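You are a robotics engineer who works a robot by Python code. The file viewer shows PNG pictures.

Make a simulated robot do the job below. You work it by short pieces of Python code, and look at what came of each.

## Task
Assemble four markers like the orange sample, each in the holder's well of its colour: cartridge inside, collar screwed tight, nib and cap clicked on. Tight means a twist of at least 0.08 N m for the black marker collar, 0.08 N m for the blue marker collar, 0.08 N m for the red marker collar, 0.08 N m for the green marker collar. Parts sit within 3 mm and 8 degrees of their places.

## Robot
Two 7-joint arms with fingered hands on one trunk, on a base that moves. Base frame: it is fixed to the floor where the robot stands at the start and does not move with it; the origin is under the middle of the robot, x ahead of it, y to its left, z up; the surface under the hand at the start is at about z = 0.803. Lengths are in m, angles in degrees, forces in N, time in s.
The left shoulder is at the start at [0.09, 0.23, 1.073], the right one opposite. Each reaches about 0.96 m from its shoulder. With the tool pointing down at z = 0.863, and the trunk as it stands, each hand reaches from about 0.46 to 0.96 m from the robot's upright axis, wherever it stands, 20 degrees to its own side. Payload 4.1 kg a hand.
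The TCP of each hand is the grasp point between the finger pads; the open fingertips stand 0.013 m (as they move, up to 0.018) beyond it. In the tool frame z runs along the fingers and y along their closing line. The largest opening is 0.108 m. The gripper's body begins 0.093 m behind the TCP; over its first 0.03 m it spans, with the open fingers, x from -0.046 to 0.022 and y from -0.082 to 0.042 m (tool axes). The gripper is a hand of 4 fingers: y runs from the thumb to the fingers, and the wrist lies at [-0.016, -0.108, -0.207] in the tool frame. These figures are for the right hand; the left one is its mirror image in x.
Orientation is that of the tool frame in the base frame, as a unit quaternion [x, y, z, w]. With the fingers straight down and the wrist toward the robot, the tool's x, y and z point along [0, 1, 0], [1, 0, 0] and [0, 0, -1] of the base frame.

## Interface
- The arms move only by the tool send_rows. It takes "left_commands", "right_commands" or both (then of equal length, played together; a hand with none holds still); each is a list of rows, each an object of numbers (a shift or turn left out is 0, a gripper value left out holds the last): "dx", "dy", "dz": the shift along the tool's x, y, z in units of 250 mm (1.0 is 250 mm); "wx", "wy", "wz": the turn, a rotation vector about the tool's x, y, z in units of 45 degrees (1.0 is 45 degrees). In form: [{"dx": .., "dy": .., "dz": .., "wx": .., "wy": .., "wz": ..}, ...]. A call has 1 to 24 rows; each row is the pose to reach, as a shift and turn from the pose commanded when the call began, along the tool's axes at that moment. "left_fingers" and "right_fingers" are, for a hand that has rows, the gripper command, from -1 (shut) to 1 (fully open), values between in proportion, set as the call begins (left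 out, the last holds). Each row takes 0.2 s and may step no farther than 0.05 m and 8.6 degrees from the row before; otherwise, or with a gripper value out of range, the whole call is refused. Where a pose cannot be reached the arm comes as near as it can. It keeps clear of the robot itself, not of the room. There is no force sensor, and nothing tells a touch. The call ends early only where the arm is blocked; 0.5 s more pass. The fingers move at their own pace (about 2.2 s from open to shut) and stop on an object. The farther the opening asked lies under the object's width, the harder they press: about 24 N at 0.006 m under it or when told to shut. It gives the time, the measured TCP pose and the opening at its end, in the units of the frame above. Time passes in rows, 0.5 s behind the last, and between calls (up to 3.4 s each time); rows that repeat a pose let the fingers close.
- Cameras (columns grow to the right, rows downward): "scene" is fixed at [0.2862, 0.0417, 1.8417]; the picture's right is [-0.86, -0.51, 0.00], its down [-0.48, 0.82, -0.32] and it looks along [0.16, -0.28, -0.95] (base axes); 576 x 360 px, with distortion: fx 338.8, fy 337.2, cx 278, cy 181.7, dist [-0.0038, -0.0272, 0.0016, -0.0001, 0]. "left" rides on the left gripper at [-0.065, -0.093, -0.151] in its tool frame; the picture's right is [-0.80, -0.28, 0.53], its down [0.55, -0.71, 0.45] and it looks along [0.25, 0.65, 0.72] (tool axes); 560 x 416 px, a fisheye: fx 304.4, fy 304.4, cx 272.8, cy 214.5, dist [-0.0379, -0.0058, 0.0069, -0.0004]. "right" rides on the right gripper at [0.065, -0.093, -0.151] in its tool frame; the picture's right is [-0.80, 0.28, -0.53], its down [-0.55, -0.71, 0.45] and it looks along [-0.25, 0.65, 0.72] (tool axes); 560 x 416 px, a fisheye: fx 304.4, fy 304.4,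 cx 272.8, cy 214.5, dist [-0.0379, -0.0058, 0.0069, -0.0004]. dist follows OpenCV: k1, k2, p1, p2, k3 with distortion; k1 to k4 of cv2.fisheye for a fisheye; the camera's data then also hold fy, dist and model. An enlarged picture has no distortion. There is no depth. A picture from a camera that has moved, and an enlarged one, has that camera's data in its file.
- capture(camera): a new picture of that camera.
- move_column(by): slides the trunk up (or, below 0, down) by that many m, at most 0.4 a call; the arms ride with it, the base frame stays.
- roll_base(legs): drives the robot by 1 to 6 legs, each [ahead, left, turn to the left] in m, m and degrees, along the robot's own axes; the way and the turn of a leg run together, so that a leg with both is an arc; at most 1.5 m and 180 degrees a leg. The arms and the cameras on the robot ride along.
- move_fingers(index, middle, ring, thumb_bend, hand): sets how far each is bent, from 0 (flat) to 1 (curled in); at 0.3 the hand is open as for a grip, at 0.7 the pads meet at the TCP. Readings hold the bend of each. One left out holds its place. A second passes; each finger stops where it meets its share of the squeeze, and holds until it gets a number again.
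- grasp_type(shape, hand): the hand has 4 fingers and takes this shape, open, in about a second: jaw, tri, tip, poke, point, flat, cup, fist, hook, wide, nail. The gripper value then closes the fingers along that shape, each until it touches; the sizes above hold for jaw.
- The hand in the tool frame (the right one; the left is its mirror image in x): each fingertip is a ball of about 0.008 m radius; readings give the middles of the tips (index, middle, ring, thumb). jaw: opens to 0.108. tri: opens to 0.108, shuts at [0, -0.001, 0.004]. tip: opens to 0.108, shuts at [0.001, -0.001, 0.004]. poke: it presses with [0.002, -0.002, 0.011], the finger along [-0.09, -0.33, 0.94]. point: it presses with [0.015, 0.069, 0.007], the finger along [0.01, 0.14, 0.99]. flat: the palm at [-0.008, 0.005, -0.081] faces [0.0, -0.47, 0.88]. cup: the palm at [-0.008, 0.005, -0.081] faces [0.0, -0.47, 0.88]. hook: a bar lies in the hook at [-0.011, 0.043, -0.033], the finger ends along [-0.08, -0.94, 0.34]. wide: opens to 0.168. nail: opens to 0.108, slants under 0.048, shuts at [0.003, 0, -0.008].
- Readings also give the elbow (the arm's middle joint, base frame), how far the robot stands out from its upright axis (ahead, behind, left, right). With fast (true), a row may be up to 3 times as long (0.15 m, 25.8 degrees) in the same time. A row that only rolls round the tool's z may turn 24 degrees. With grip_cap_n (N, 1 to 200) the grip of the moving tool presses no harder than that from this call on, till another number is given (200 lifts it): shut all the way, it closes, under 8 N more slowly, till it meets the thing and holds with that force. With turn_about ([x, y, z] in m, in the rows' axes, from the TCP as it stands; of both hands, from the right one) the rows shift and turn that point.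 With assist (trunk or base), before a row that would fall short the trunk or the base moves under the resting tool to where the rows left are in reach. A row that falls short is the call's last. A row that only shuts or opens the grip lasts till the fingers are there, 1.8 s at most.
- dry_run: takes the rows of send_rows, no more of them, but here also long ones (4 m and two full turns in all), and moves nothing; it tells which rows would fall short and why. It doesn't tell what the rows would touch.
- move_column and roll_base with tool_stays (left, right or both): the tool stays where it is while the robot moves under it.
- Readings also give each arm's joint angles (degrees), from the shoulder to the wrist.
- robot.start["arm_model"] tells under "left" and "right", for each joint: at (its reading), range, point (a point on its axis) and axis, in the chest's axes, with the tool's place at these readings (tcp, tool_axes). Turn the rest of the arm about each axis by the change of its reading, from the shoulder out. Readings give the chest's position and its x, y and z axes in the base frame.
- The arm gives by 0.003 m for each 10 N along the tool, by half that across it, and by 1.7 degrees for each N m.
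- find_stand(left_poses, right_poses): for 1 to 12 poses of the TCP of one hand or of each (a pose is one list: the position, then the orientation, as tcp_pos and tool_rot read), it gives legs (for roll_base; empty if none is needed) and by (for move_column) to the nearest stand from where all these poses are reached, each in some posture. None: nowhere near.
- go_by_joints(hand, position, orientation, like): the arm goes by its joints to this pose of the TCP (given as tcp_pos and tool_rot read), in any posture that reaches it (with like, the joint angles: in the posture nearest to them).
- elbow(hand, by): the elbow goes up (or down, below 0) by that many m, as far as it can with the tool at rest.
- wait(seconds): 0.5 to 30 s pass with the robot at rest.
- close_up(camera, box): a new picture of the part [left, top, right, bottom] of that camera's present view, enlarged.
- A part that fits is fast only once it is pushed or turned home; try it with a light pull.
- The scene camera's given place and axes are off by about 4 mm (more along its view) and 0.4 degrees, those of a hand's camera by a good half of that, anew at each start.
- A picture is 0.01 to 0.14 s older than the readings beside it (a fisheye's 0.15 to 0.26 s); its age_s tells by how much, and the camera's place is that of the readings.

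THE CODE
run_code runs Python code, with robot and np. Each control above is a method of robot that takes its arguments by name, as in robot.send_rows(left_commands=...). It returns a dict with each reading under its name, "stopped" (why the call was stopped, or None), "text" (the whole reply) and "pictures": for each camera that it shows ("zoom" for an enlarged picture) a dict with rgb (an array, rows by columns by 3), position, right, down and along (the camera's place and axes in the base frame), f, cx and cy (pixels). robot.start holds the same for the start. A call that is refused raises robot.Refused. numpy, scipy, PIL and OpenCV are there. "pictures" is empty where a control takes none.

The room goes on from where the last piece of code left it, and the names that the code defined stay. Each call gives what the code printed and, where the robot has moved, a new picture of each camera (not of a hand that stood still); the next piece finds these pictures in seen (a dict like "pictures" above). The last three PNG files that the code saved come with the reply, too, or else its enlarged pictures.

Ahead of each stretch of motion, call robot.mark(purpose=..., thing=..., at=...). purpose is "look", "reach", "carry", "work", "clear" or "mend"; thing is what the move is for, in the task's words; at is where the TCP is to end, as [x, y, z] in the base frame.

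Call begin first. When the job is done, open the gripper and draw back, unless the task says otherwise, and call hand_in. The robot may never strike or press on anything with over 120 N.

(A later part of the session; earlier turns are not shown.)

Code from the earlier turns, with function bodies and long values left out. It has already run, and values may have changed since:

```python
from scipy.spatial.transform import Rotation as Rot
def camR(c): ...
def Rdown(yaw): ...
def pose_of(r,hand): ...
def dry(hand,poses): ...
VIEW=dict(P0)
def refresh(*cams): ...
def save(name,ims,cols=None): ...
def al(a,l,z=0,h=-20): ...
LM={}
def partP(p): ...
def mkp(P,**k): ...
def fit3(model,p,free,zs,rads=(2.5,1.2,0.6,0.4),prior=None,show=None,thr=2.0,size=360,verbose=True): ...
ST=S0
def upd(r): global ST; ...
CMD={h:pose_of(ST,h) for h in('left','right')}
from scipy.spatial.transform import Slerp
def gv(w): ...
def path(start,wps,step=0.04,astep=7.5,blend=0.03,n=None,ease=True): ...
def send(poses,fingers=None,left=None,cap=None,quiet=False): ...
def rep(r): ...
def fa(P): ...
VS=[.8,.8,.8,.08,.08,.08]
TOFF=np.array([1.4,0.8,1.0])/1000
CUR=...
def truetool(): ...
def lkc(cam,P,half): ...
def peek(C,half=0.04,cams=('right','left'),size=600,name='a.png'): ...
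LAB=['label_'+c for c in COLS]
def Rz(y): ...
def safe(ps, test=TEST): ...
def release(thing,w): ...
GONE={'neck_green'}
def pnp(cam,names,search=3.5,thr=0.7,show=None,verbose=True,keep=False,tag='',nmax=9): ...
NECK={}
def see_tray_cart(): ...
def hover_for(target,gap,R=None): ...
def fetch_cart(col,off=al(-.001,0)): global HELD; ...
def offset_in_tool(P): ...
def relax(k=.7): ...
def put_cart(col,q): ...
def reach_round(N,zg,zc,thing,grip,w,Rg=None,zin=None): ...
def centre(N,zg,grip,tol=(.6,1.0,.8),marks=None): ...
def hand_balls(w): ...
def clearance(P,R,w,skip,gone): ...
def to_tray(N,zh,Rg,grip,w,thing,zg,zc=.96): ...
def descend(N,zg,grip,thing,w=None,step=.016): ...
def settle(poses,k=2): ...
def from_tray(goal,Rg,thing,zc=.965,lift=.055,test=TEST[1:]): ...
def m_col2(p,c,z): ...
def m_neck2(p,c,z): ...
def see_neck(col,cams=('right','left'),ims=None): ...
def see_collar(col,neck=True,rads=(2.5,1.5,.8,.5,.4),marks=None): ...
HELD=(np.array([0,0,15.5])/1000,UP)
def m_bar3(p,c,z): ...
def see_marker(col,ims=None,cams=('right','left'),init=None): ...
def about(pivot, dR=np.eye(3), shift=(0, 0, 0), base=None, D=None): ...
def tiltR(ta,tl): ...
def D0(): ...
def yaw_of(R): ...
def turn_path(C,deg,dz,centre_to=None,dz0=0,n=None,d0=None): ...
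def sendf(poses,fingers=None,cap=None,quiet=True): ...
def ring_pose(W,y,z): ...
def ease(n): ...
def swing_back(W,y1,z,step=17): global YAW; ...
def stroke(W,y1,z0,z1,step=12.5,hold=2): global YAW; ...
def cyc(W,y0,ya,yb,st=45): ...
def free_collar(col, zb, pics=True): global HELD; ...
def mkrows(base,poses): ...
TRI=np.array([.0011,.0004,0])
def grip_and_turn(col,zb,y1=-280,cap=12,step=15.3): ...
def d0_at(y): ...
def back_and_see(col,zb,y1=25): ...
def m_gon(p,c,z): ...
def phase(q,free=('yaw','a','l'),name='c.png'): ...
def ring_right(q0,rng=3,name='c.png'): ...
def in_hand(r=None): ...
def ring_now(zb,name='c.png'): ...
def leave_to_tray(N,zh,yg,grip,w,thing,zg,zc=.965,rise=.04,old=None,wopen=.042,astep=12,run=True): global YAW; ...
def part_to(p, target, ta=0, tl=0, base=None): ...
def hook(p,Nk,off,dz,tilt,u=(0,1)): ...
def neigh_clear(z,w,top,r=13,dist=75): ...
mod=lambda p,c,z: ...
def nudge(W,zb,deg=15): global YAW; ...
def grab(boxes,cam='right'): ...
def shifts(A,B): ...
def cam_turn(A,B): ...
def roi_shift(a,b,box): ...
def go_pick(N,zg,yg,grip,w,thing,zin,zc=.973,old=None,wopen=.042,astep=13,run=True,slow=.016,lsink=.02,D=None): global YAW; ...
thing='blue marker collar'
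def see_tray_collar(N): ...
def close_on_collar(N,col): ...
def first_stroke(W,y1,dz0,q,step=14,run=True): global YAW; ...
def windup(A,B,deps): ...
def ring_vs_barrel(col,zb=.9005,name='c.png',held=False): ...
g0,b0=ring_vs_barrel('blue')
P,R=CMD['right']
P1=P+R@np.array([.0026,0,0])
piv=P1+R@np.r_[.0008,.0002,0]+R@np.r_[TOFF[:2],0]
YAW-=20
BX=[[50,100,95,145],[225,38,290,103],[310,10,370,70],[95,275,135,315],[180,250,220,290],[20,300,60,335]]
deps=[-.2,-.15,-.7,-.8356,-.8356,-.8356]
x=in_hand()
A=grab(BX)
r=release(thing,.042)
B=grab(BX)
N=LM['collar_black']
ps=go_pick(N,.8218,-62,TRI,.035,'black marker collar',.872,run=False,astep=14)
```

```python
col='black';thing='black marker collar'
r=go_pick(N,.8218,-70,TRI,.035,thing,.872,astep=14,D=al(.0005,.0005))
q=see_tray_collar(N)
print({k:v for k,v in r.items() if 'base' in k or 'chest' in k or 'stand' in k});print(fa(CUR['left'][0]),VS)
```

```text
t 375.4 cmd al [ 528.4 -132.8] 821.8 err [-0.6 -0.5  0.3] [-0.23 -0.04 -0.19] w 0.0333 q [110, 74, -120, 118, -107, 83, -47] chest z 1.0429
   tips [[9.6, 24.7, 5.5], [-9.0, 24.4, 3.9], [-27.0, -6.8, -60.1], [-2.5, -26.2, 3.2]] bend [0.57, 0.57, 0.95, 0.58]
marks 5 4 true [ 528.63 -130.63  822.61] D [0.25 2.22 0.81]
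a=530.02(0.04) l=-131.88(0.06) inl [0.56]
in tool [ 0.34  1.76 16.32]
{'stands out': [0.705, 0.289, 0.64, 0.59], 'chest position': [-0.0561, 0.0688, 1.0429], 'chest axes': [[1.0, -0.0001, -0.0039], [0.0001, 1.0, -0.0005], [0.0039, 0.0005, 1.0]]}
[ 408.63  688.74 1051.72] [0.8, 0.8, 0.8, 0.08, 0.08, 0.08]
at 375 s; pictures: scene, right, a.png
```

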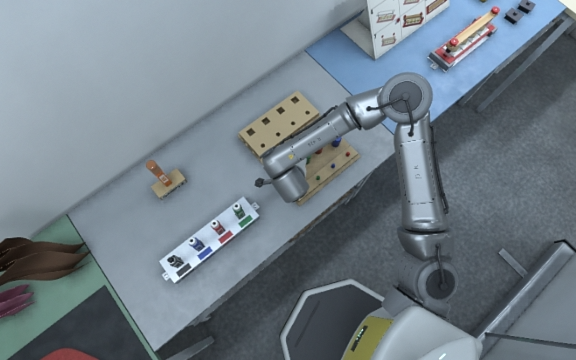

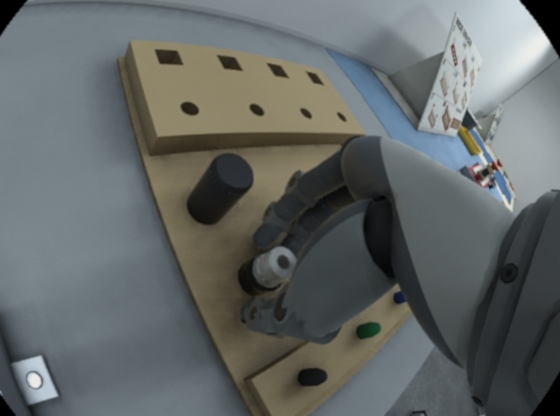

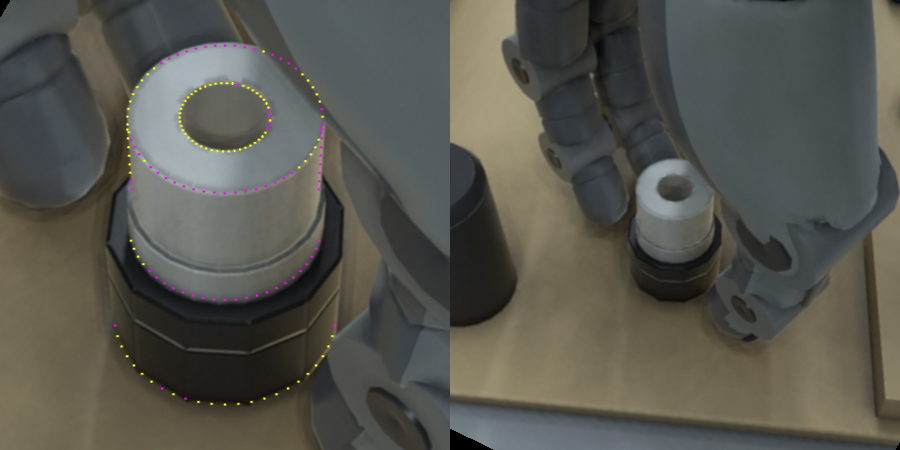

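```python
q=close_on_collar(N,'black');W=LM['well_black']
pl=lambda P,R:[float(v) for v in P]+Rot.from_matrix(R).as_quat().tolist()
fs=robot.find_stand(right_poses=[pl(*ring_pose(W,y,.917)) for y in(25,-40,-100,-130,-160,-190,-230,-280)]);print(fs['text'][:600])
P,R=CMD['right'];pre=[(np.r_[P[:2],.96],R),(np.r_[W[:2],.96],Rdown(0))]
for i,ys in enumerate(([0,25,0,-60,-100,-130,-160,-200,-240,-280],)): print(dry('right',pre+[ring_pose(W,y,.917) for y in ys])[:900])
```

```text
t 376.7 cmd al [ 528.8 -134.5] 820.8 err [-0.4  1.   0.2] [-0.23 -0.04 -0.19] w 0.0161 q [110, 75, -121, 118, -107, 82, -47] chest z 1.0429
   tips [[9.6, 16.1, 5.4], [-8.5, 13.7, 4.2], [-26.9, -8.0, -61.3], [-0.9, -19.0, 2.9]] bend [0.63, 0.66, 0.96, 0.63]
[ 2.6505 -0.9416 18.4041]
marks 4 4 true [ 529.21 -133.04  821.54] D [0.41 1.48 0.76]
a=529.96(0.17) l=-131.00(0.14) ta=-0.26(0.31) tl=0.68(0.25) inl [0.55]
in tool [ 1.92 -1.14 15.23]
legs: [[0.15, 0.075, 0.0]]
by: 0.0
right hand would fall short: row 8, 9, 10, 11 (row 8: joint 3, 6 at its end (1 is at the shoulder); short by 0.002 m and 7.0 degrees; another posture of the arm reaches the last pose; with assist the robot looks for a place from which the rows are in reach)
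right fingertips at the last pose, as now bent (base frame): [[0.584, 0.121, 0.912], [0.602, 0.116, 0.913], [0.616, 0.092, 0.978], [0.588, 0.085, 0.914]]
at 377 s; pictures: scene, right, a.png
```

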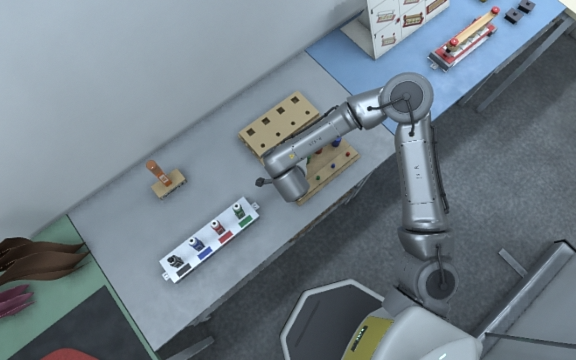

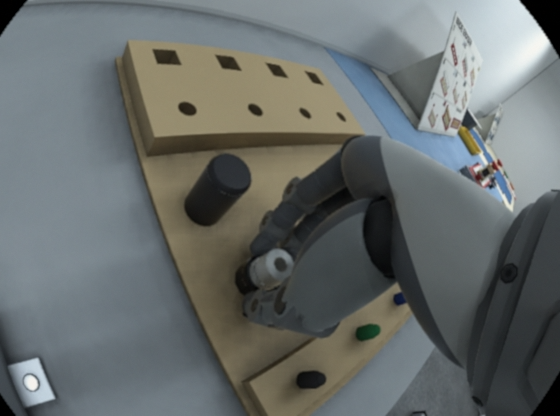

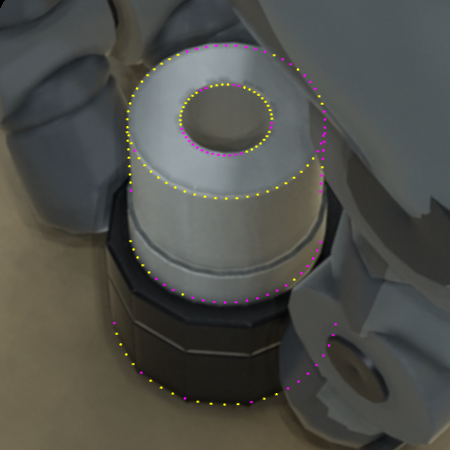

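```python
Rg=Rdown(0);SH=al(0,.080);NECK['black']=partP(fit3(m_neck2,mkp(NECK['black']),['a'],[lkc('left',NECK['black'],.025)]))
goal=np.r_[NECK['black'][:2],.9530]-Rg@(HELD[0]+np.r_[TOFF[:2],0])-d0_at(0)-SH
P,R=CMD['right'];sl=Slerp([0,1],Rot.from_matrix([R,Rg]));f=.35;V=P+(goal-P)*f;V[2]=goal[2]
p1=path((P,R),[(P+[0,0,.012],R)],step=.012,ease=False)
ps=p1+path(p1[-1],[(P+[0,0,.065],R),(V,sl(f).as_matrix()),(goal,Rg)],step=.044,astep=8.3,blend=[.012,.04])
assert safe(ps,[(goal-[0,0,.05],Rg)]) and len(ps)<=24
robot.mark(purpose="carry",thing=thing,at=(goal+SH-[0,0,.028]).tolist())
r0=send(ps);YAW=0;print(in_hand())
r1=upd(robot.roll_base(legs=[[float(SH[0]),float(SH[1]),0]],tool_stays='left'))
print(r1['text'][:1500])
for r in(r0,r1): print(r['chest position'],r['chest axes'],fa(pose_of(r,'right')[0]),fa(pose_of(r,'left')[0]))
```

```text
a=517.01(0.05) inl [0.59]
t 380.0 cmd al [518.3 217.7] 968.2 err [-0.5  0.7  0.2] [-0.08  0.41  0.  ] w 0.0153 q [119, 49, -100, 98, -95, 64, -103] chest z 1.0421
   tips [[9.6, 16.1, 5.4], [-10.5, 13.5, 4.2], [-26.8, -5.3, -71.4], [0.6, -16.6, 3.2]] bend [0.63, 0.67, 1.0, 0.63]
[ 1.3637  0.7783 17.3951]
time: 382.3
left_tcp_pos: [0.4901, 0.3859, 0.974]
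left_tool_rot: [0.003, 0.715, -0.673, -0.191]
left_grip_width: 0.1078
left_shape: jaw
left_bend: [0.3, 0.3, 0.3, 0.3]
left_fingertips: [[-0.0092, 0.0619, 0.0042], [0.01, 0.0617, 0.0046], [0.0278, 0.0623, -0.0001], [0.0076, -0.0611, 0.0022]]
left_joint angles: [59.1, 76.5, -57.5, 86.0, -36.7, 93.0, -75.9]
left_elbow: [0.25, 0.7085, 1.0528]
right_tcp_pos: [0.5877, 0.1021, 0.9682]
right_tool_rot: [0.707, 0.707, 0.0, 0.001]
right_grip_width: 0.0135
right_shape: tri
right_bend: [0.63, 0.66, 1.0, 0.64]
right_fingertips: [[0.0096, 0.0161, 0.0054], [-0.0105, 0.0135, 0.0042], [-0.0268, -0.0053, -0.0714], [-0.0009, -0.0179, 0.003]]
right_joint angles: [118.6, 49.1, -100.4, 98.3, -95.4, 63.4, -102.7]
right_elbow: [0.3568, -0.2098, 1.276]
trunk travel left (down, up): [-0.55, 0.39]
robot x, y, heading: [-0.0336, 0.1433, -0.1]
stands out: [0.678, 0.289, 0.634, 0.427]
chest position: [-0.0278, 0.1423, 1.0433]
chest axes: [[1.0, 0.0013, -0.0042], [-0.0013, 1.0, -0.0009], [0.0042, 0.0009, 1.0]]
[-0.0556, 0.0698, 1.0421] [[1.0, -0.0001, -0.0042], [0.0001, 1.0, -0.0017], [0.0042, 0.0017, 1.0]] [517.74 218.35 968.4 ] [330.5  533.09 974.9 ]
[-0.0278, 0.1423, 1.0433] [[1.0, 0.0013, -0.0042], [-0.0013, 1.0, -0.0009], [0.0042, 0.0009, 1.0]] [517.34 296.95 968.2 ] [328.56 530.25 974.  ]
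at 382 s; pictures: scene, right, 2349_zoom.png
```

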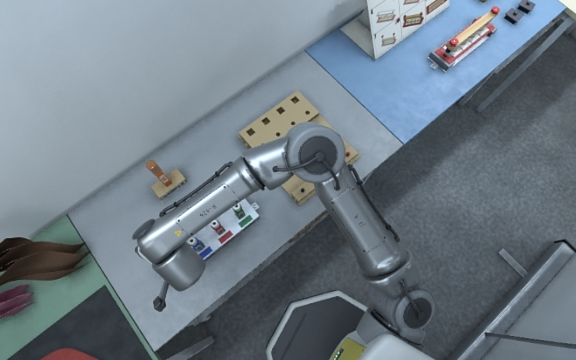

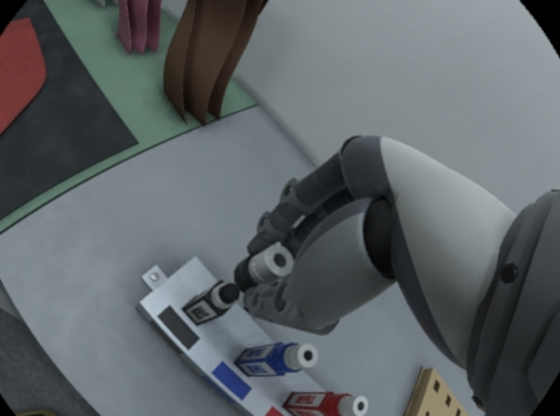

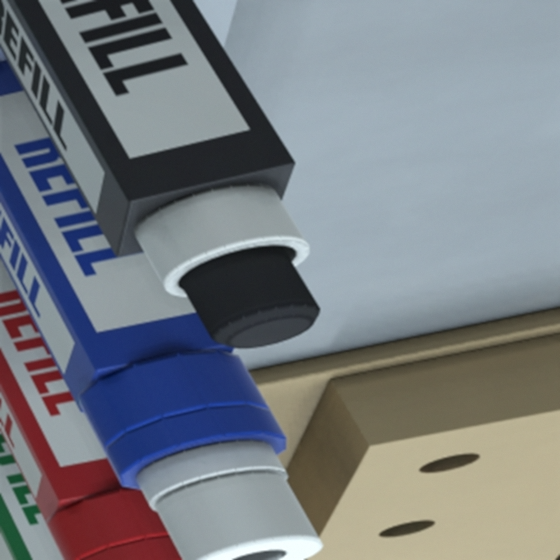

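```python
P,R=CMD['right'];CMD['right']=(P+al(.0006,.0778),Rz(-.07)@R);CMD['left']=pose_of(r1,'left')
pnp('left',LAB[::-1]);pnp('right',LAB)
q=see_collar('black',marks=LAB)
ims=[]
for c in('green','red','blue'):
    Wc=LM['well_'+c];qq=fit3(lambda p,c,z:m_col2(p,c,z)[:3],mkp(np.r_[Wc[:2],.9005]),['a','z'],[lkc('left',np.r_[Wc[:2],.92],.03)])
```

```text
pnp left ['label_black', 'label_blue', 'label_red', 'label_green'] [ 2.16  0.71 -0.65 -0.07  0.    0.11] res [0.05 0.01 0.01 0.03]
pnp right ['label_blue', 'label_black'] [-0.12  1.47 -0.93  0.03 -0.    0.02] res [0.03 0.03]
marks 2 4 true [517.19 299.59 967.45] D [-1.69  4.11 -0.78]
a=516.15(0.12) l=302.63(0.11) z=952.47(0.04) ta=1.30(0.23) tl=0.56(0.22) inl [0.66, 0.62]
in tool [ 3.22  0.04 14.98]
a=517.11(0.05) l=300.52(0.05) inl [0.83, 0.4]
neck off well [-0.55 -0.23 74.42]
off neck [-0.96  2.11 42.4 ]
a=518.19(0.06) z=900.50(0.04) inl [1.0]
a=517.62(0.06) z=900.35(0.05) inl [0.65]
a=518.07(0.06) z=900.41(0.05) inl [0.82]
at 382 s; pictures: a.png, b.png
```

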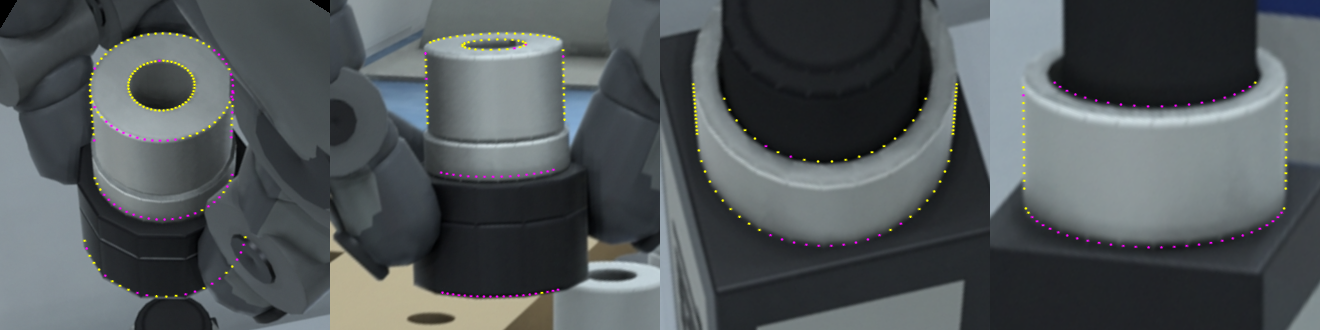

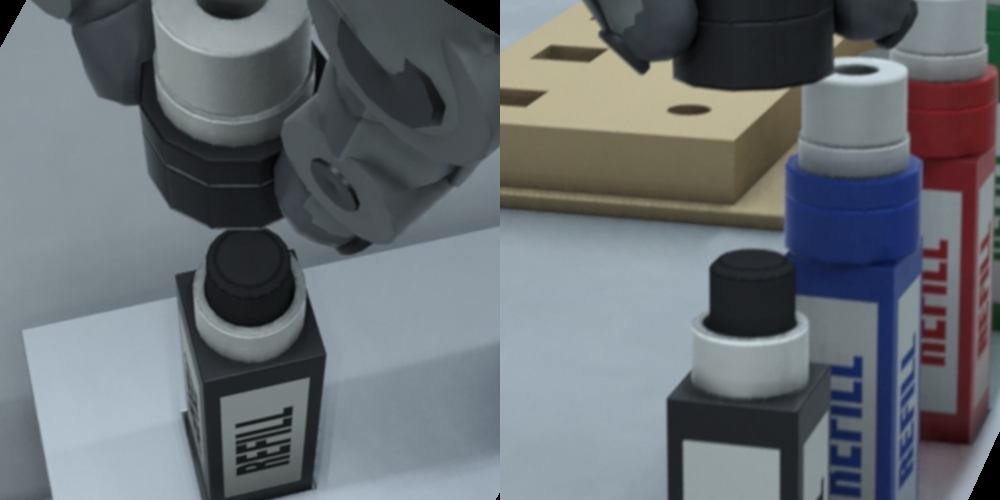

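```python
Nk=NECK['black'];ps=[hook(q,Nk,*k) for k in[(.8,36,.5),(.2,25,.8),(0,15.5,1.5),(.1,9,2.6),(.5,4.5,4.2),(1,1.6,5.4),(1,1.3,5.5),(1,1.3,5.5)]]
r=send(ps);q=see_collar('black',marks=LAB)
```

```text
t 384.0 cmd al [519.5 295.7] 927.4 err [-2.4  1.8  1.1] [ 0.14 -0.21  0.1 ] w 0.0135 q [117, 45, -102, 98, -99, 65, -100] chest z 1.0433
   tips [[9.6, 16.1, 5.4], [-10.5, 13.5, 4.2], [-26.8, -5.3, -71.4], [-0.9, -17.9, 3.0]] bend [0.63, 0.66, 1.0, 0.64]
marks 2 4 true [518.02 299.09 927.23] D [-1.48  3.42 -0.12]
a=517.10(0.13) l=301.09(0.15) z=912.17(0.06) ta=0.13(0.25) tl=4.89(0.27) inl [0.68, 0.45]
in tool [ 3.48 -0.1  14.82]
a=517.16(0.05) l=300.35(0.10) inl [0.41, 0.36]
neck off well [-0.5  -0.39 74.42]
off neck [-0.06  0.74  2.11]
at 384 s; pictures: scene, right, a.png, b.png
```

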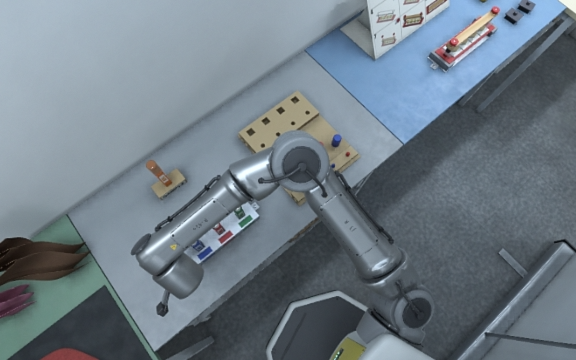

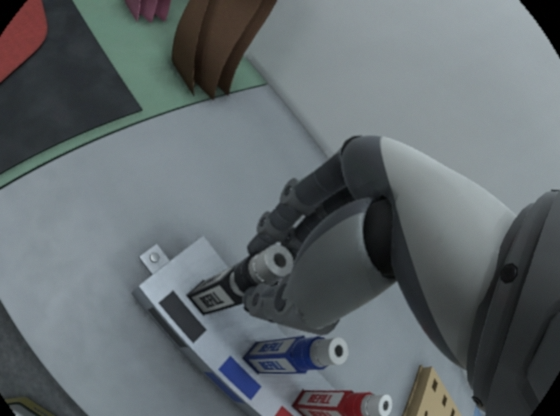

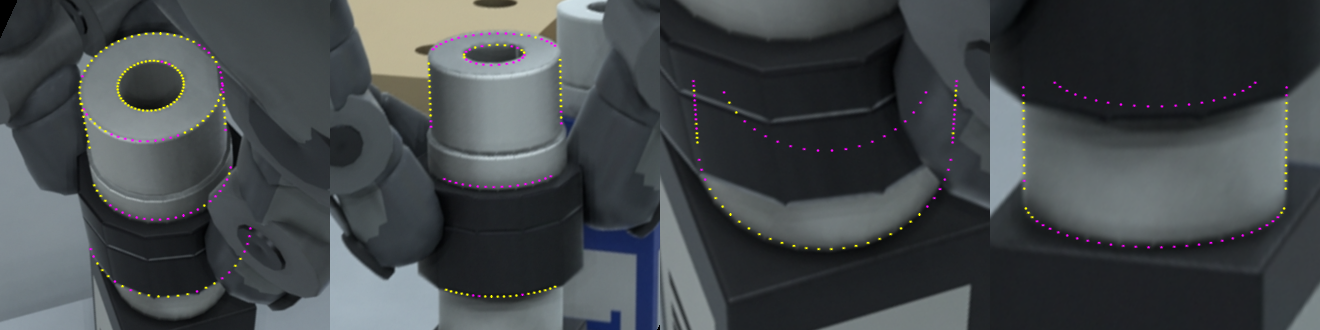

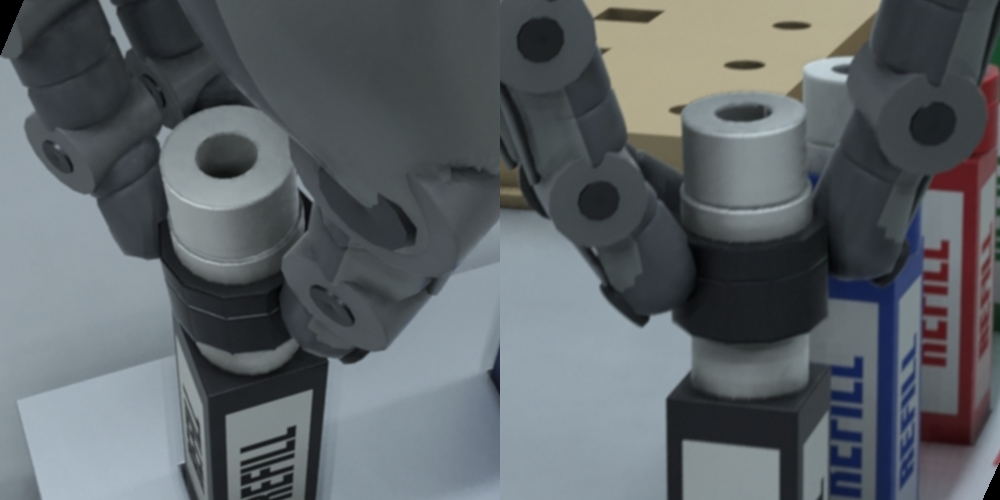

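```python
P,R=CMD['right'];CMD['right']=(P+al(-.00115,.001),R)
Nq=NECK['black']
ps=[hook(q,Nq,*k) for k in[(1,.8,5.4),(1,.05,5.6),(0,0,5.6),(-1.2,-.1,5.4),(-1.3,-.9,4.6),(-1.2,-2,3),(-.7,-3.2,1.4),(0,-3.9,.3),(0,-3.9,.3),(0,-3.9,.3)]]
r=send(ps);q=see_collar('black',neck=False,marks=LAB);b,top=see_marker('black')
```

```text
t 386.1 cmd al [518.4 294.7] 921.1 err [ 0.   1.3 -0. ] [-0.16  0.26  0.22] w 0.0134 q [116, 47, -102, 101, -102, 62, -97] chest z 1.0433
   tips [[10.7, 14.9, 4.7], [-9.7, 12.7, 4.0], [-26.8, -5.3, -71.4], [-0.9, -17.9, 3.0]] bend [0.64, 0.67, 1.0, 0.64]
marks 2 4 true [518.32 296.45 921.11] D [-0.06  1.72 -0.03]
a=517.41(0.13) l=299.73(0.13) z=906.34(0.06) ta=-0.40(0.26) tl=-0.52(0.25) inl [0.63, 0.5]
in tool [ 3.63 -0.01 14.72]
off neck [ 0.25 -0.63 -3.73]
a=517.32(0.13) l=300.51(0.13) z=808.30(0.06) ta=-0.04(0.12) tl=-0.41(0.12) yaw=-19.14(0.14) inl [0.87, 0.99]
neck top [517.25 299.78 910.4 ] off well [-0.41 -0.96 74.76]
at 386 s; pictures: scene, right, a.png, b.png
```

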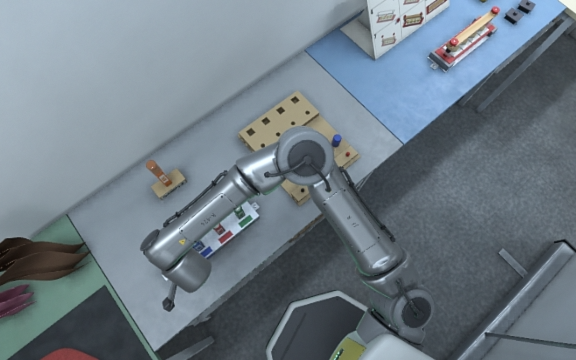

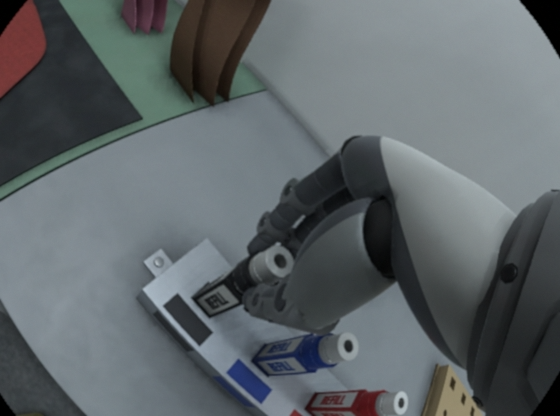

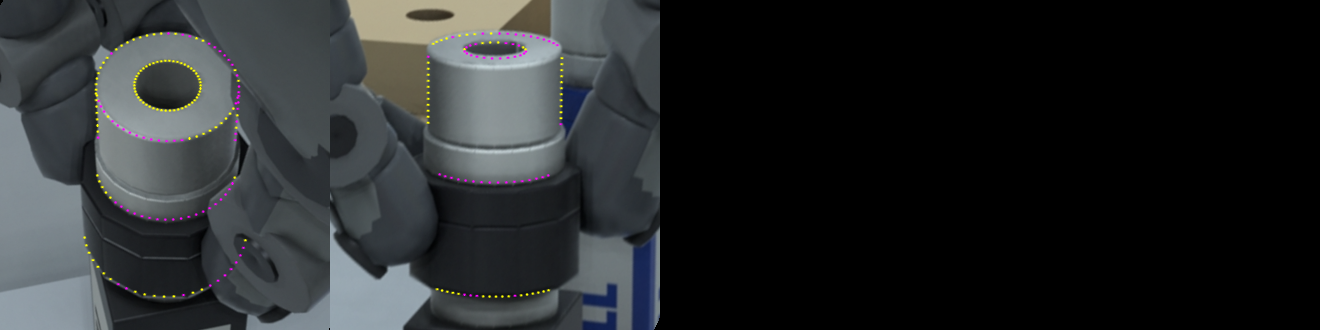

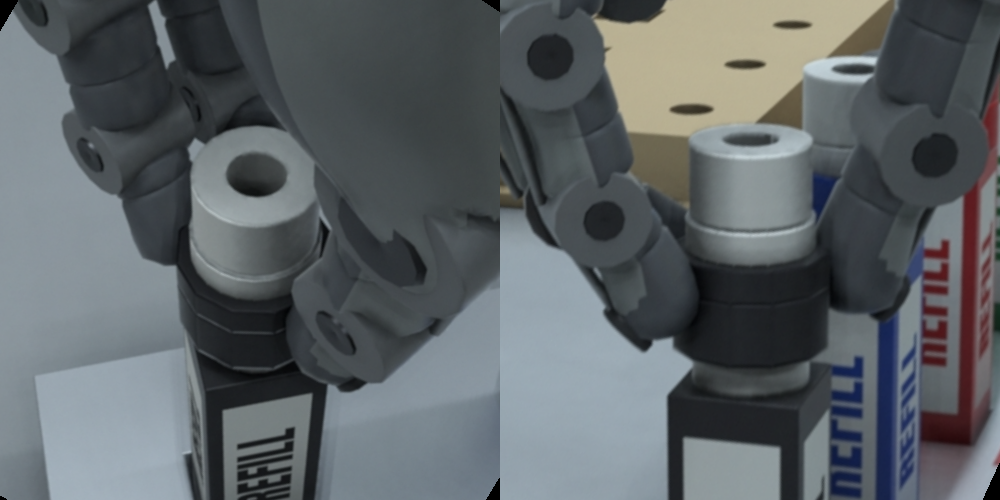

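```python
r=first_stroke(W,-280,-.0005,q);assert r;print(in_hand())
q=back_and_see('black',.9048)
```

```text
t 390.8 cmd al [521.5 300.4] 919.1 err [-0.5  0.7  0.3] [-0.   -0.04  0.3 ] w 0.0134 q [114, 52, -122, 91, -18, 34, 115] chest z 1.0411
   tips [[10.7, 14.9, 4.7], [-9.7, 12.7, 4.0], [-26.8, -5.3, -71.4], [-0.9, -17.9, 3.0]] bend [0.64, 0.67, 1.0, 0.64]
[ 2.041  -0.4889 17.6578]
t 396.8 cmd al [518.2 298.5] 919.8 err [-1.2  1.5  0.2] [-0.38 -0.17  0.32] w 0.0439 q [113, 52, -104, 100, -93, 44, -129] chest z 1.041
   tips [[9.9, 28.1, 3.9], [-9.3, 28.9, 4.5], [-27.4, -7.2, -59.5], [-0.8, -30.2, 1.7]] bend [0.55, 0.54, 0.95, 0.53]
marks 2 4 true [518.61 300.21 919.44] D [ 0.37  1.71 -0.36]
marks 2 4 true [518.61 300.21 919.44] D [ 0.37  1.71 -0.36]
a=517.36(0.11) l=300.45(0.11) z=905.03(0.05) ta=0.78(0.23) tl=0.01(0.22) inl [0.59, 0.6]
in tool [ 1.14 -0.75 14.41]
off neck [ 0.2   0.1  -5.03]
D0 [0.79 0.15 0.  ]
at 397 s; pictures: scene, right, a.png, b.png
```

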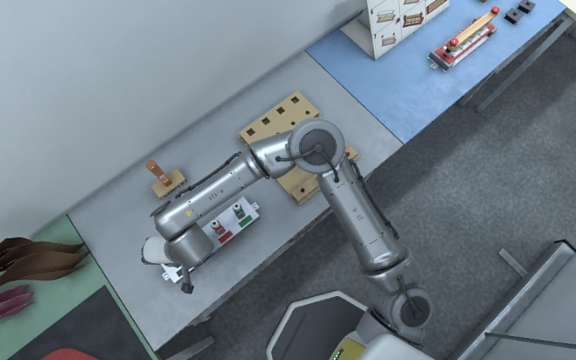

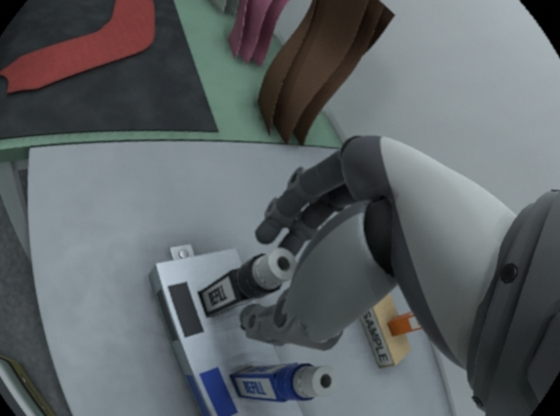

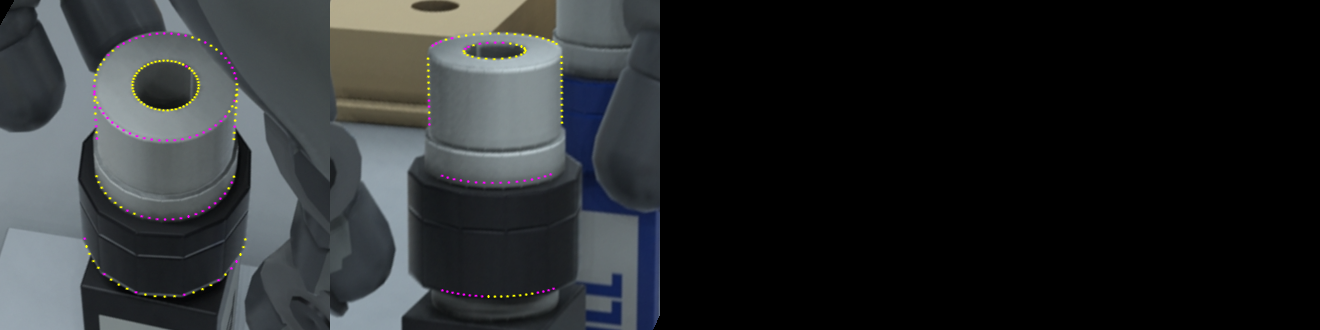

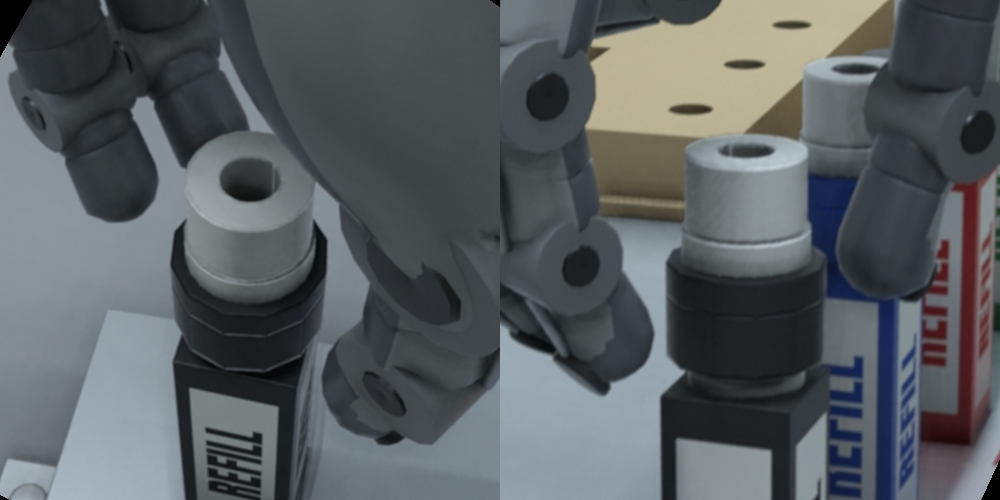

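```python
zb=q['z']/1000
r=grip_and_turn('black',zb);print(in_hand());zb-=.0017
q=back_and_see('black',zb);assert abs(q['z']/1000-zb)<.0006 and min(q['inl'])>.3
zb=q['z']/1000
r=grip_and_turn('black',zb);print(in_hand());zb-=.0017
q=back_and_see('black',zb);g=phase(q);b,top=see_marker('black')
```

```text
t 403.8 cmd al [519.3 299.8] 917.8 err [ 0.4  0.  -0.2] [-0.12 -0.1   0.36] w 0.0186 q [113, 51, -121, 90, -20, 36, 117] chest z 1.0454
   tips [[9.9, 13.7, 4.2], [-9.4, 12.6, 2.6], [-27.5, -5.1, -70.6], [-1.1, -20.5, 3.4]] bend [0.66, 0.67, 1.0, 0.61]
[ 1.1334 -2.3493 18.2876]
t 409.6 cmd al [518.2 298.5] 918.3 err [-1.5  0.6  0.1] [-0.09 -0.35  0.16] w 0.043 q [113, 52, -103, 100, -94, 45, -128] chest z 1.0425
   tips [[9.5, 28.4, 3.9], [-9.0, 28.1, 4.4], [-27.3, -8.6, -59.6], [-1.9, -30.0, 2.5]] bend [0.55, 0.55, 0.95, 0.54]
marks 2 4 true [516.78 300.36 918.43] D [-1.45  1.86  0.1 ]
marks 2 4 true [516.78 300.36 918.43] D [-1.46  1.86  0.1 ]
a=515.95(0.13) l=301.25(0.12) z=903.51(0.07) ta=0.96(0.27) tl=-0.41(0.23) inl [0.61, 0.3]
in tool [ 1.24 -0.02 14.92]
off neck [-1.2   0.9  -6.55]
D0 [-1.04  0.3   0.  ]
Traceback (most recent call last):
  File "code161", line 4, in <module>
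    q=back_and_see('black',zb);assert abs(q['z']/1000-zb)<.0006 and min(q['inl'])>.3
                                      ^^^^^^^^^^^^^^^^^^^^^^^^^^^^^^^^^^^^^^^^^^^^^^
AssertionError
at 410 s; pictures: scene, a.png, b.png
```

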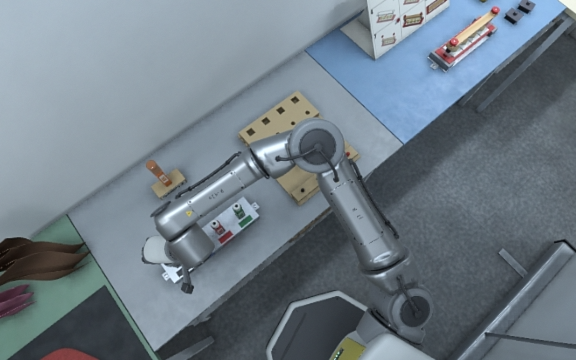

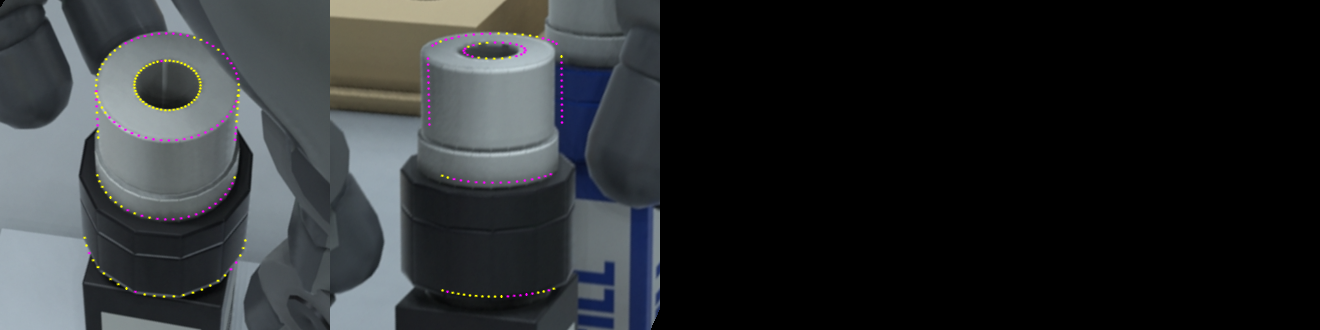

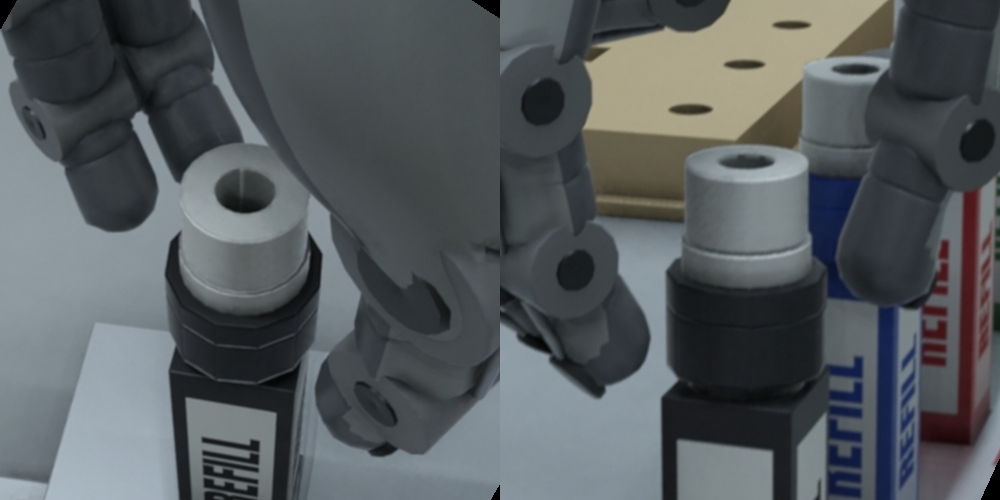

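```python
zb=.9034
r=grip_and_turn('black',zb);print(in_hand());zb-=.0017
q=back_and_see('black',zb);g=phase(q)
ql=fit3(m_col2,mkp(np.r_[W[:2],zb]),['a','z','ta'],[lkc('left',np.r_[W[:2],.917],.03)])
```

```text
t 417.0 cmd al [519.3 299.8] 916.3 err [-0.5  0.7  0.7] [0.12 0.1  0.24] w 0.0196 q [112, 52, -120, 90, -21, 36, 117] chest z 1.0417
   tips [[10.1, 18.1, 3.9], [-8.7, 13.0, 2.4], [-27.3, -5.2, -70.6], [0.1, -17.0, 2.3]] bend [0.63, 0.67, 1.0, 0.62]
[ 4.7414  0.6522 18.2522]
t 422.9 cmd al [518.2 298.5] 916.7 err [-0.   1.  -0.5] [-0.38 -0.17  0.16] w 0.0423 q [113, 52, -103, 100, -94, 45, -128] chest z 1.0437
   tips [[8.9, 28.6, 4.2], [-8.6, 29.2, 4.2], [-27.3, -7.4, -59.9], [-2.1, -29.7, 3.1]] bend [0.55, 0.54, 0.95, 0.55]
marks 2 4 true [518.51 300.63 915.75] D [ 0.27  2.12 -0.95]
marks 2 4 true [518.51 300.63 915.75] D [ 0.27  2.12 -0.95]
a=517.97(0.12) l=300.73(0.11) z=901.67(0.04) ta=0.51(0.24) tl=-0.12(0.21) inl [0.62, 0.71]
in tool [ 0.51 -0.33 14.07]
off neck [ 0.81  0.38 -8.39]
D0 [0.69 0.57 0.  ]
ring angle 23.8 (mod 30), in hand 29.0 score 4.67 {'yaw': np.float64(83.84), 'a': np.float64(517.91), 'l': np.float64(300.76)}
a=518.29(0.23) z=901.75(0.04) ta=-0.14(0.47) inl [0.76]
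at 423 s; pictures: scene, a.png, b.png, c.png
```

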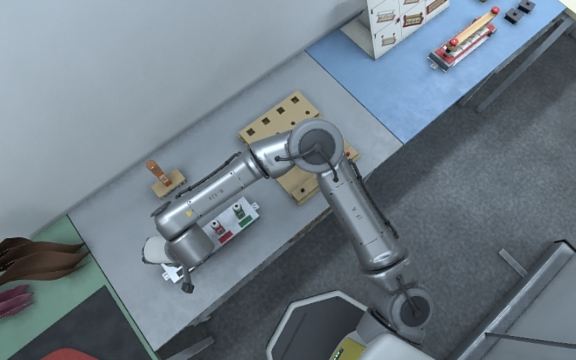

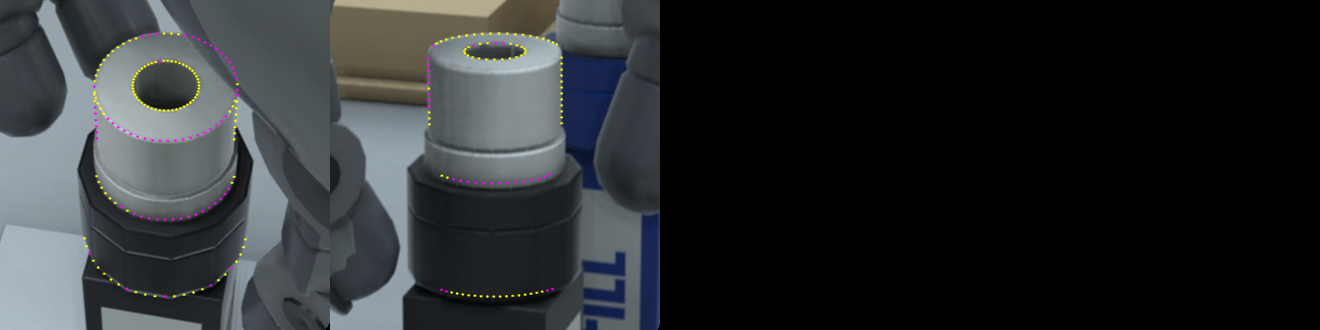

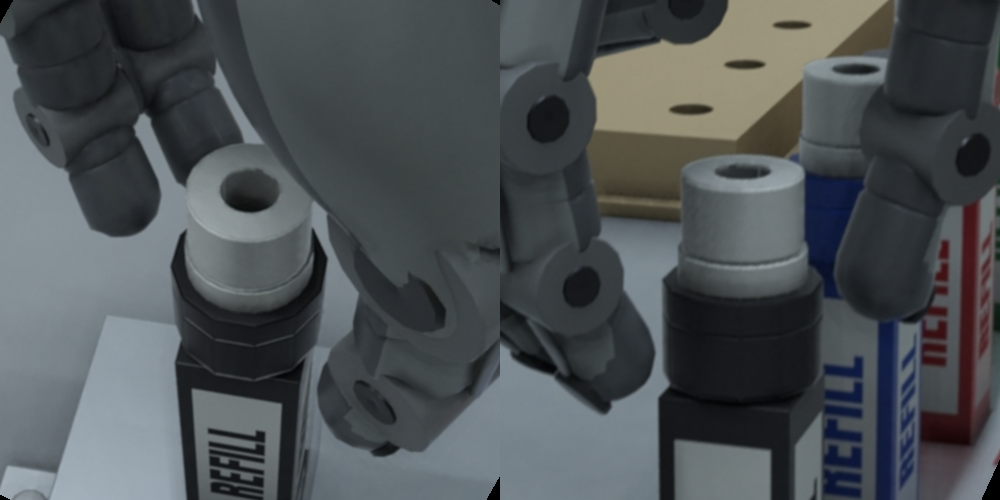

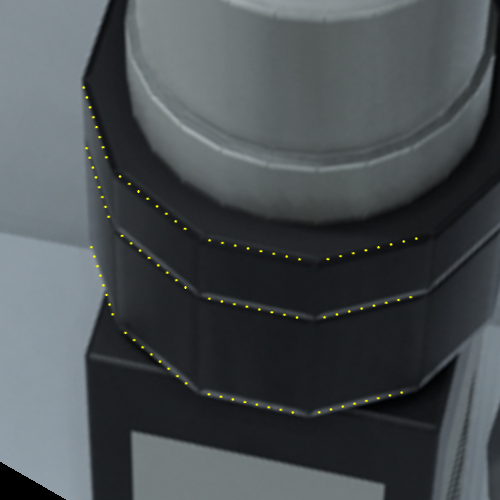

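```python
r=grip_and_turn('black',.9017,y1=-190,cap=24,step=12.5);print(in_hand())
g1,b1=ring_vs_barrel('black',held=True)
```

```text
t 429.1 cmd al [517.7 302.4] 915.2 err [-0.3  2.7 -1.4] [-0.07  0.09  0.02] w 0.0171 q [104, 27, -112, 47, -28, 104, 42] chest z 1.0438
   tips [[10.3, 18.3, 4.0], [-8.8, 12.7, 2.8], [-26.4, -5.2, -70.9], [0.0, -15.3, 2.5]] bend [0.63, 0.68, 1.0, 0.63]
[ 4.8256  1.5995 17.5749]
{'a': np.float64(518.52), 'l': np.float64(298.97), 'z': np.float64(900.5), 'ta': np.float64(-1.02), 'tl': np.float64(0.55)} [0.8761904761904762]
ring angle 3.3 (mod 30), in hand 13.2 score 4.18 {'yaw': np.float64(-116.72), 'a': np.float64(518.27), 'l': np.float64(299.22)}
a=518.49(0.21) l=299.26(0.56) z=806.83(0.44) ta=0.35(0.19) tl=-1.57(0.49) yaw=-22.55(0.20) inl [0.99]
neck top [519.12 296.46 908.88] off well [ 1.46 -4.28 73.25]
ring minus barrel (mod 30): 25.8
at 429 s; pictures: scene, right, c.png, b.png
```

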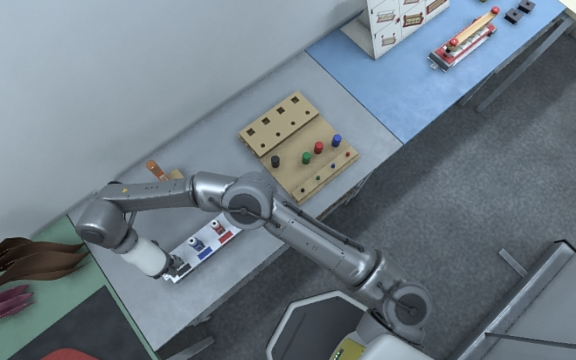

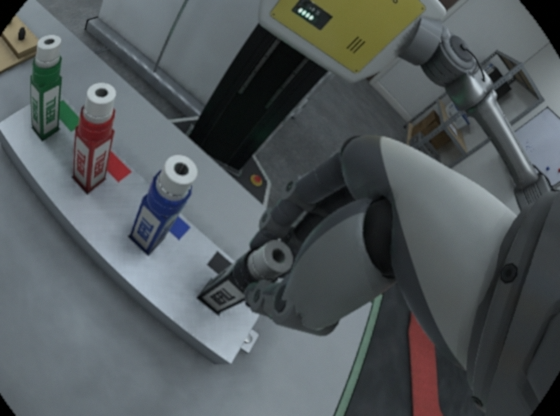

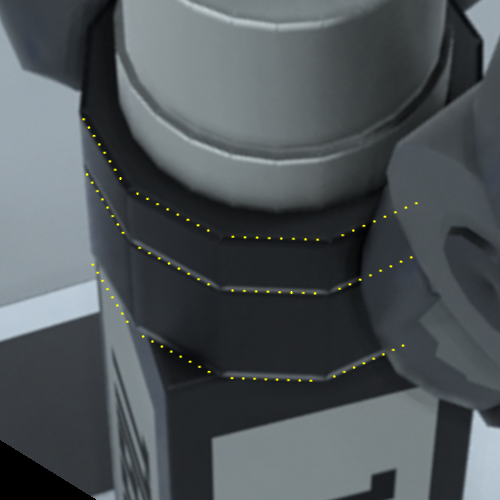

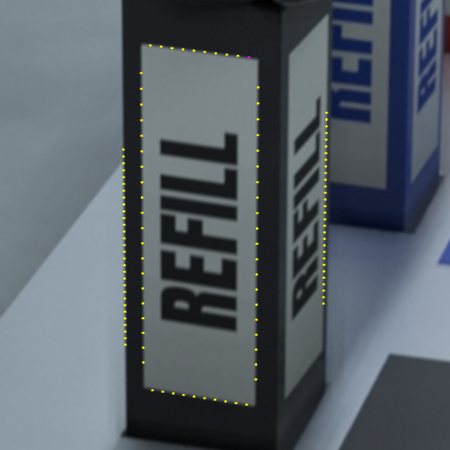

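```python
def twist(col,deg,sh=np.zeros(3)):
    global YAW
    P,R=CMD['right'];x=in_hand();piv=P+R@np.r_[x[:2]/1000+TOFF[:2],0]
    ps=[(piv+Rz(-deg*k)@(P-piv)+sh*k,Rz(-deg*k)@R) for k in(.15,.42,.68,.88,1,1)]
    r=send(ps);YAW-=deg;print(in_hand());return ring_vs_barrel(col,held=True)
g2,b2=twist('black',22,al(-.0005,.002))
```

```text
t 430.8 cmd al [519.6 303.4] 915.2 err [ 0.5  2.8 -0.5] [ 0.16 -0.04  0.15] w 0.0114 q [103, 34, -110, 56, -23, 91, 61] chest z 1.0438
   tips [[11.5, 20.1, 4.8], [-10.1, -0.8, -2.0], [-26.4, -5.2, -70.9], [1.1, -10.6, 1.9]] bend [0.6, 0.73, 1.0, 0.66]
[ 5.0224  5.1828 16.2629]
{'a': np.float64(511.73), 'l': np.float64(298.05), 'z': np.float64(900.5), 'ta': np.float64(1.25), 'tl': np.float64(-0.33)} [0.22857142857142856]
ring angle 3.3 (mod 30), in hand 5.1 score 2.40 {'yaw': np.float64(-146.73), 'a': np.float64(511.7), 'l': np.float64(298.02)}
a=519.21(0.26) l=302.33(0.77) z=811.12(0.74) ta=-2.09(0.34) tl=-0.65(0.82) yaw=-24.86(0.28) inl [0.55]
neck top [515.49 301.17 913.15] off well [-2.17  0.43 77.51]
ring minus barrel (mod 30): 28.1
at 431 s; pictures: scene, right, c.png, b.png
```

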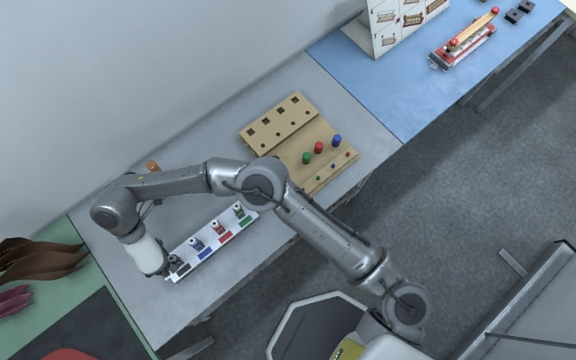

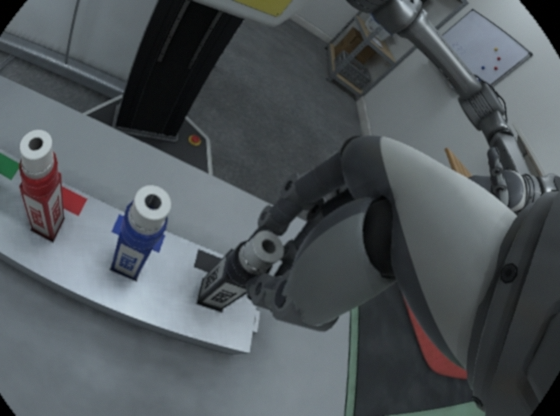

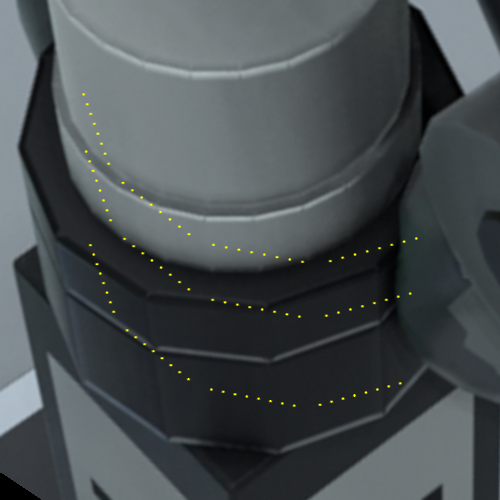

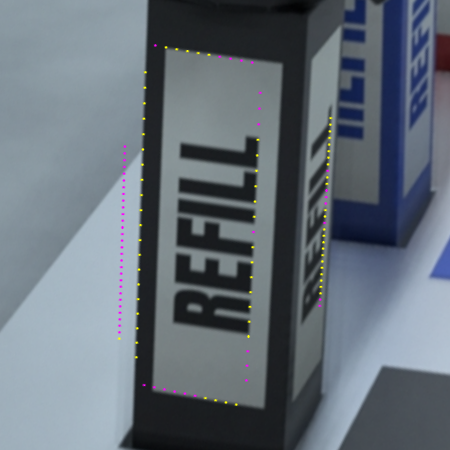

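```python
robot.mark(purpose="mend",thing=thing,at=CMD['right'][0].tolist())
r=send([CMD['right']],gv(.042));
g3,b3=ring_vs_barrel('black');Pt,Rt=truetool();print('in tool',Rt.T@(partP(g3)-Pt)*1000)
ql=fit3(m_col2,mkp(np.r_[W[:2],.9005]),['a','z','ta'],[lkc('left',np.r_[W[:2],.917],.03)])
peek(np.r_[W[:2],.9],.05)
```

```text
t 432.5 cmd al [519.6 303.4] 915.2 err [ 0.2  2.9 -0.1] [0.   0.   0.05] w 0.042 q [103, 34, -110, 56, -23, 91, 61] chest z 1.0437
   tips [[10.3, 28.9, 4.1], [-10.3, 27.5, 4.2], [-26.9, -8.0, -59.5], [-2.9, -28.8, 3.2]] bend [0.54, 0.55, 0.95, 0.54]
{'a': np.float64(518.64), 'l': np.float64(300.46), 'z': np.float64(900.5), 'ta': np.float64(-1.01), 'tl': np.float64(1.22)} [0.8857142857142857]
ring angle 7.0 (mod 30), in hand 9.1 score 4.88 {'yaw': np.float64(-142.96), 'a': np.float64(518.37), 'l': np.float64(300.81)}
a=518.45(0.21) l=299.70(0.55) z=806.97(0.43) ta=0.18(0.16) tl=-0.35(0.40) yaw=-19.24(0.20) inl [0.97]
neck top [518.76 299.07 909.07] off well [ 1.1  -1.68 73.43]
ring minus barrel (mod 30): 26.3
in tool [ 4.8127  1.0823 13.1039]
a=517.97(0.50) z=899.66(0.07) ta=0.19(1.03) inl [0.38]
at 433 s; pictures: scene, right, c.png, b.png, a.png
```

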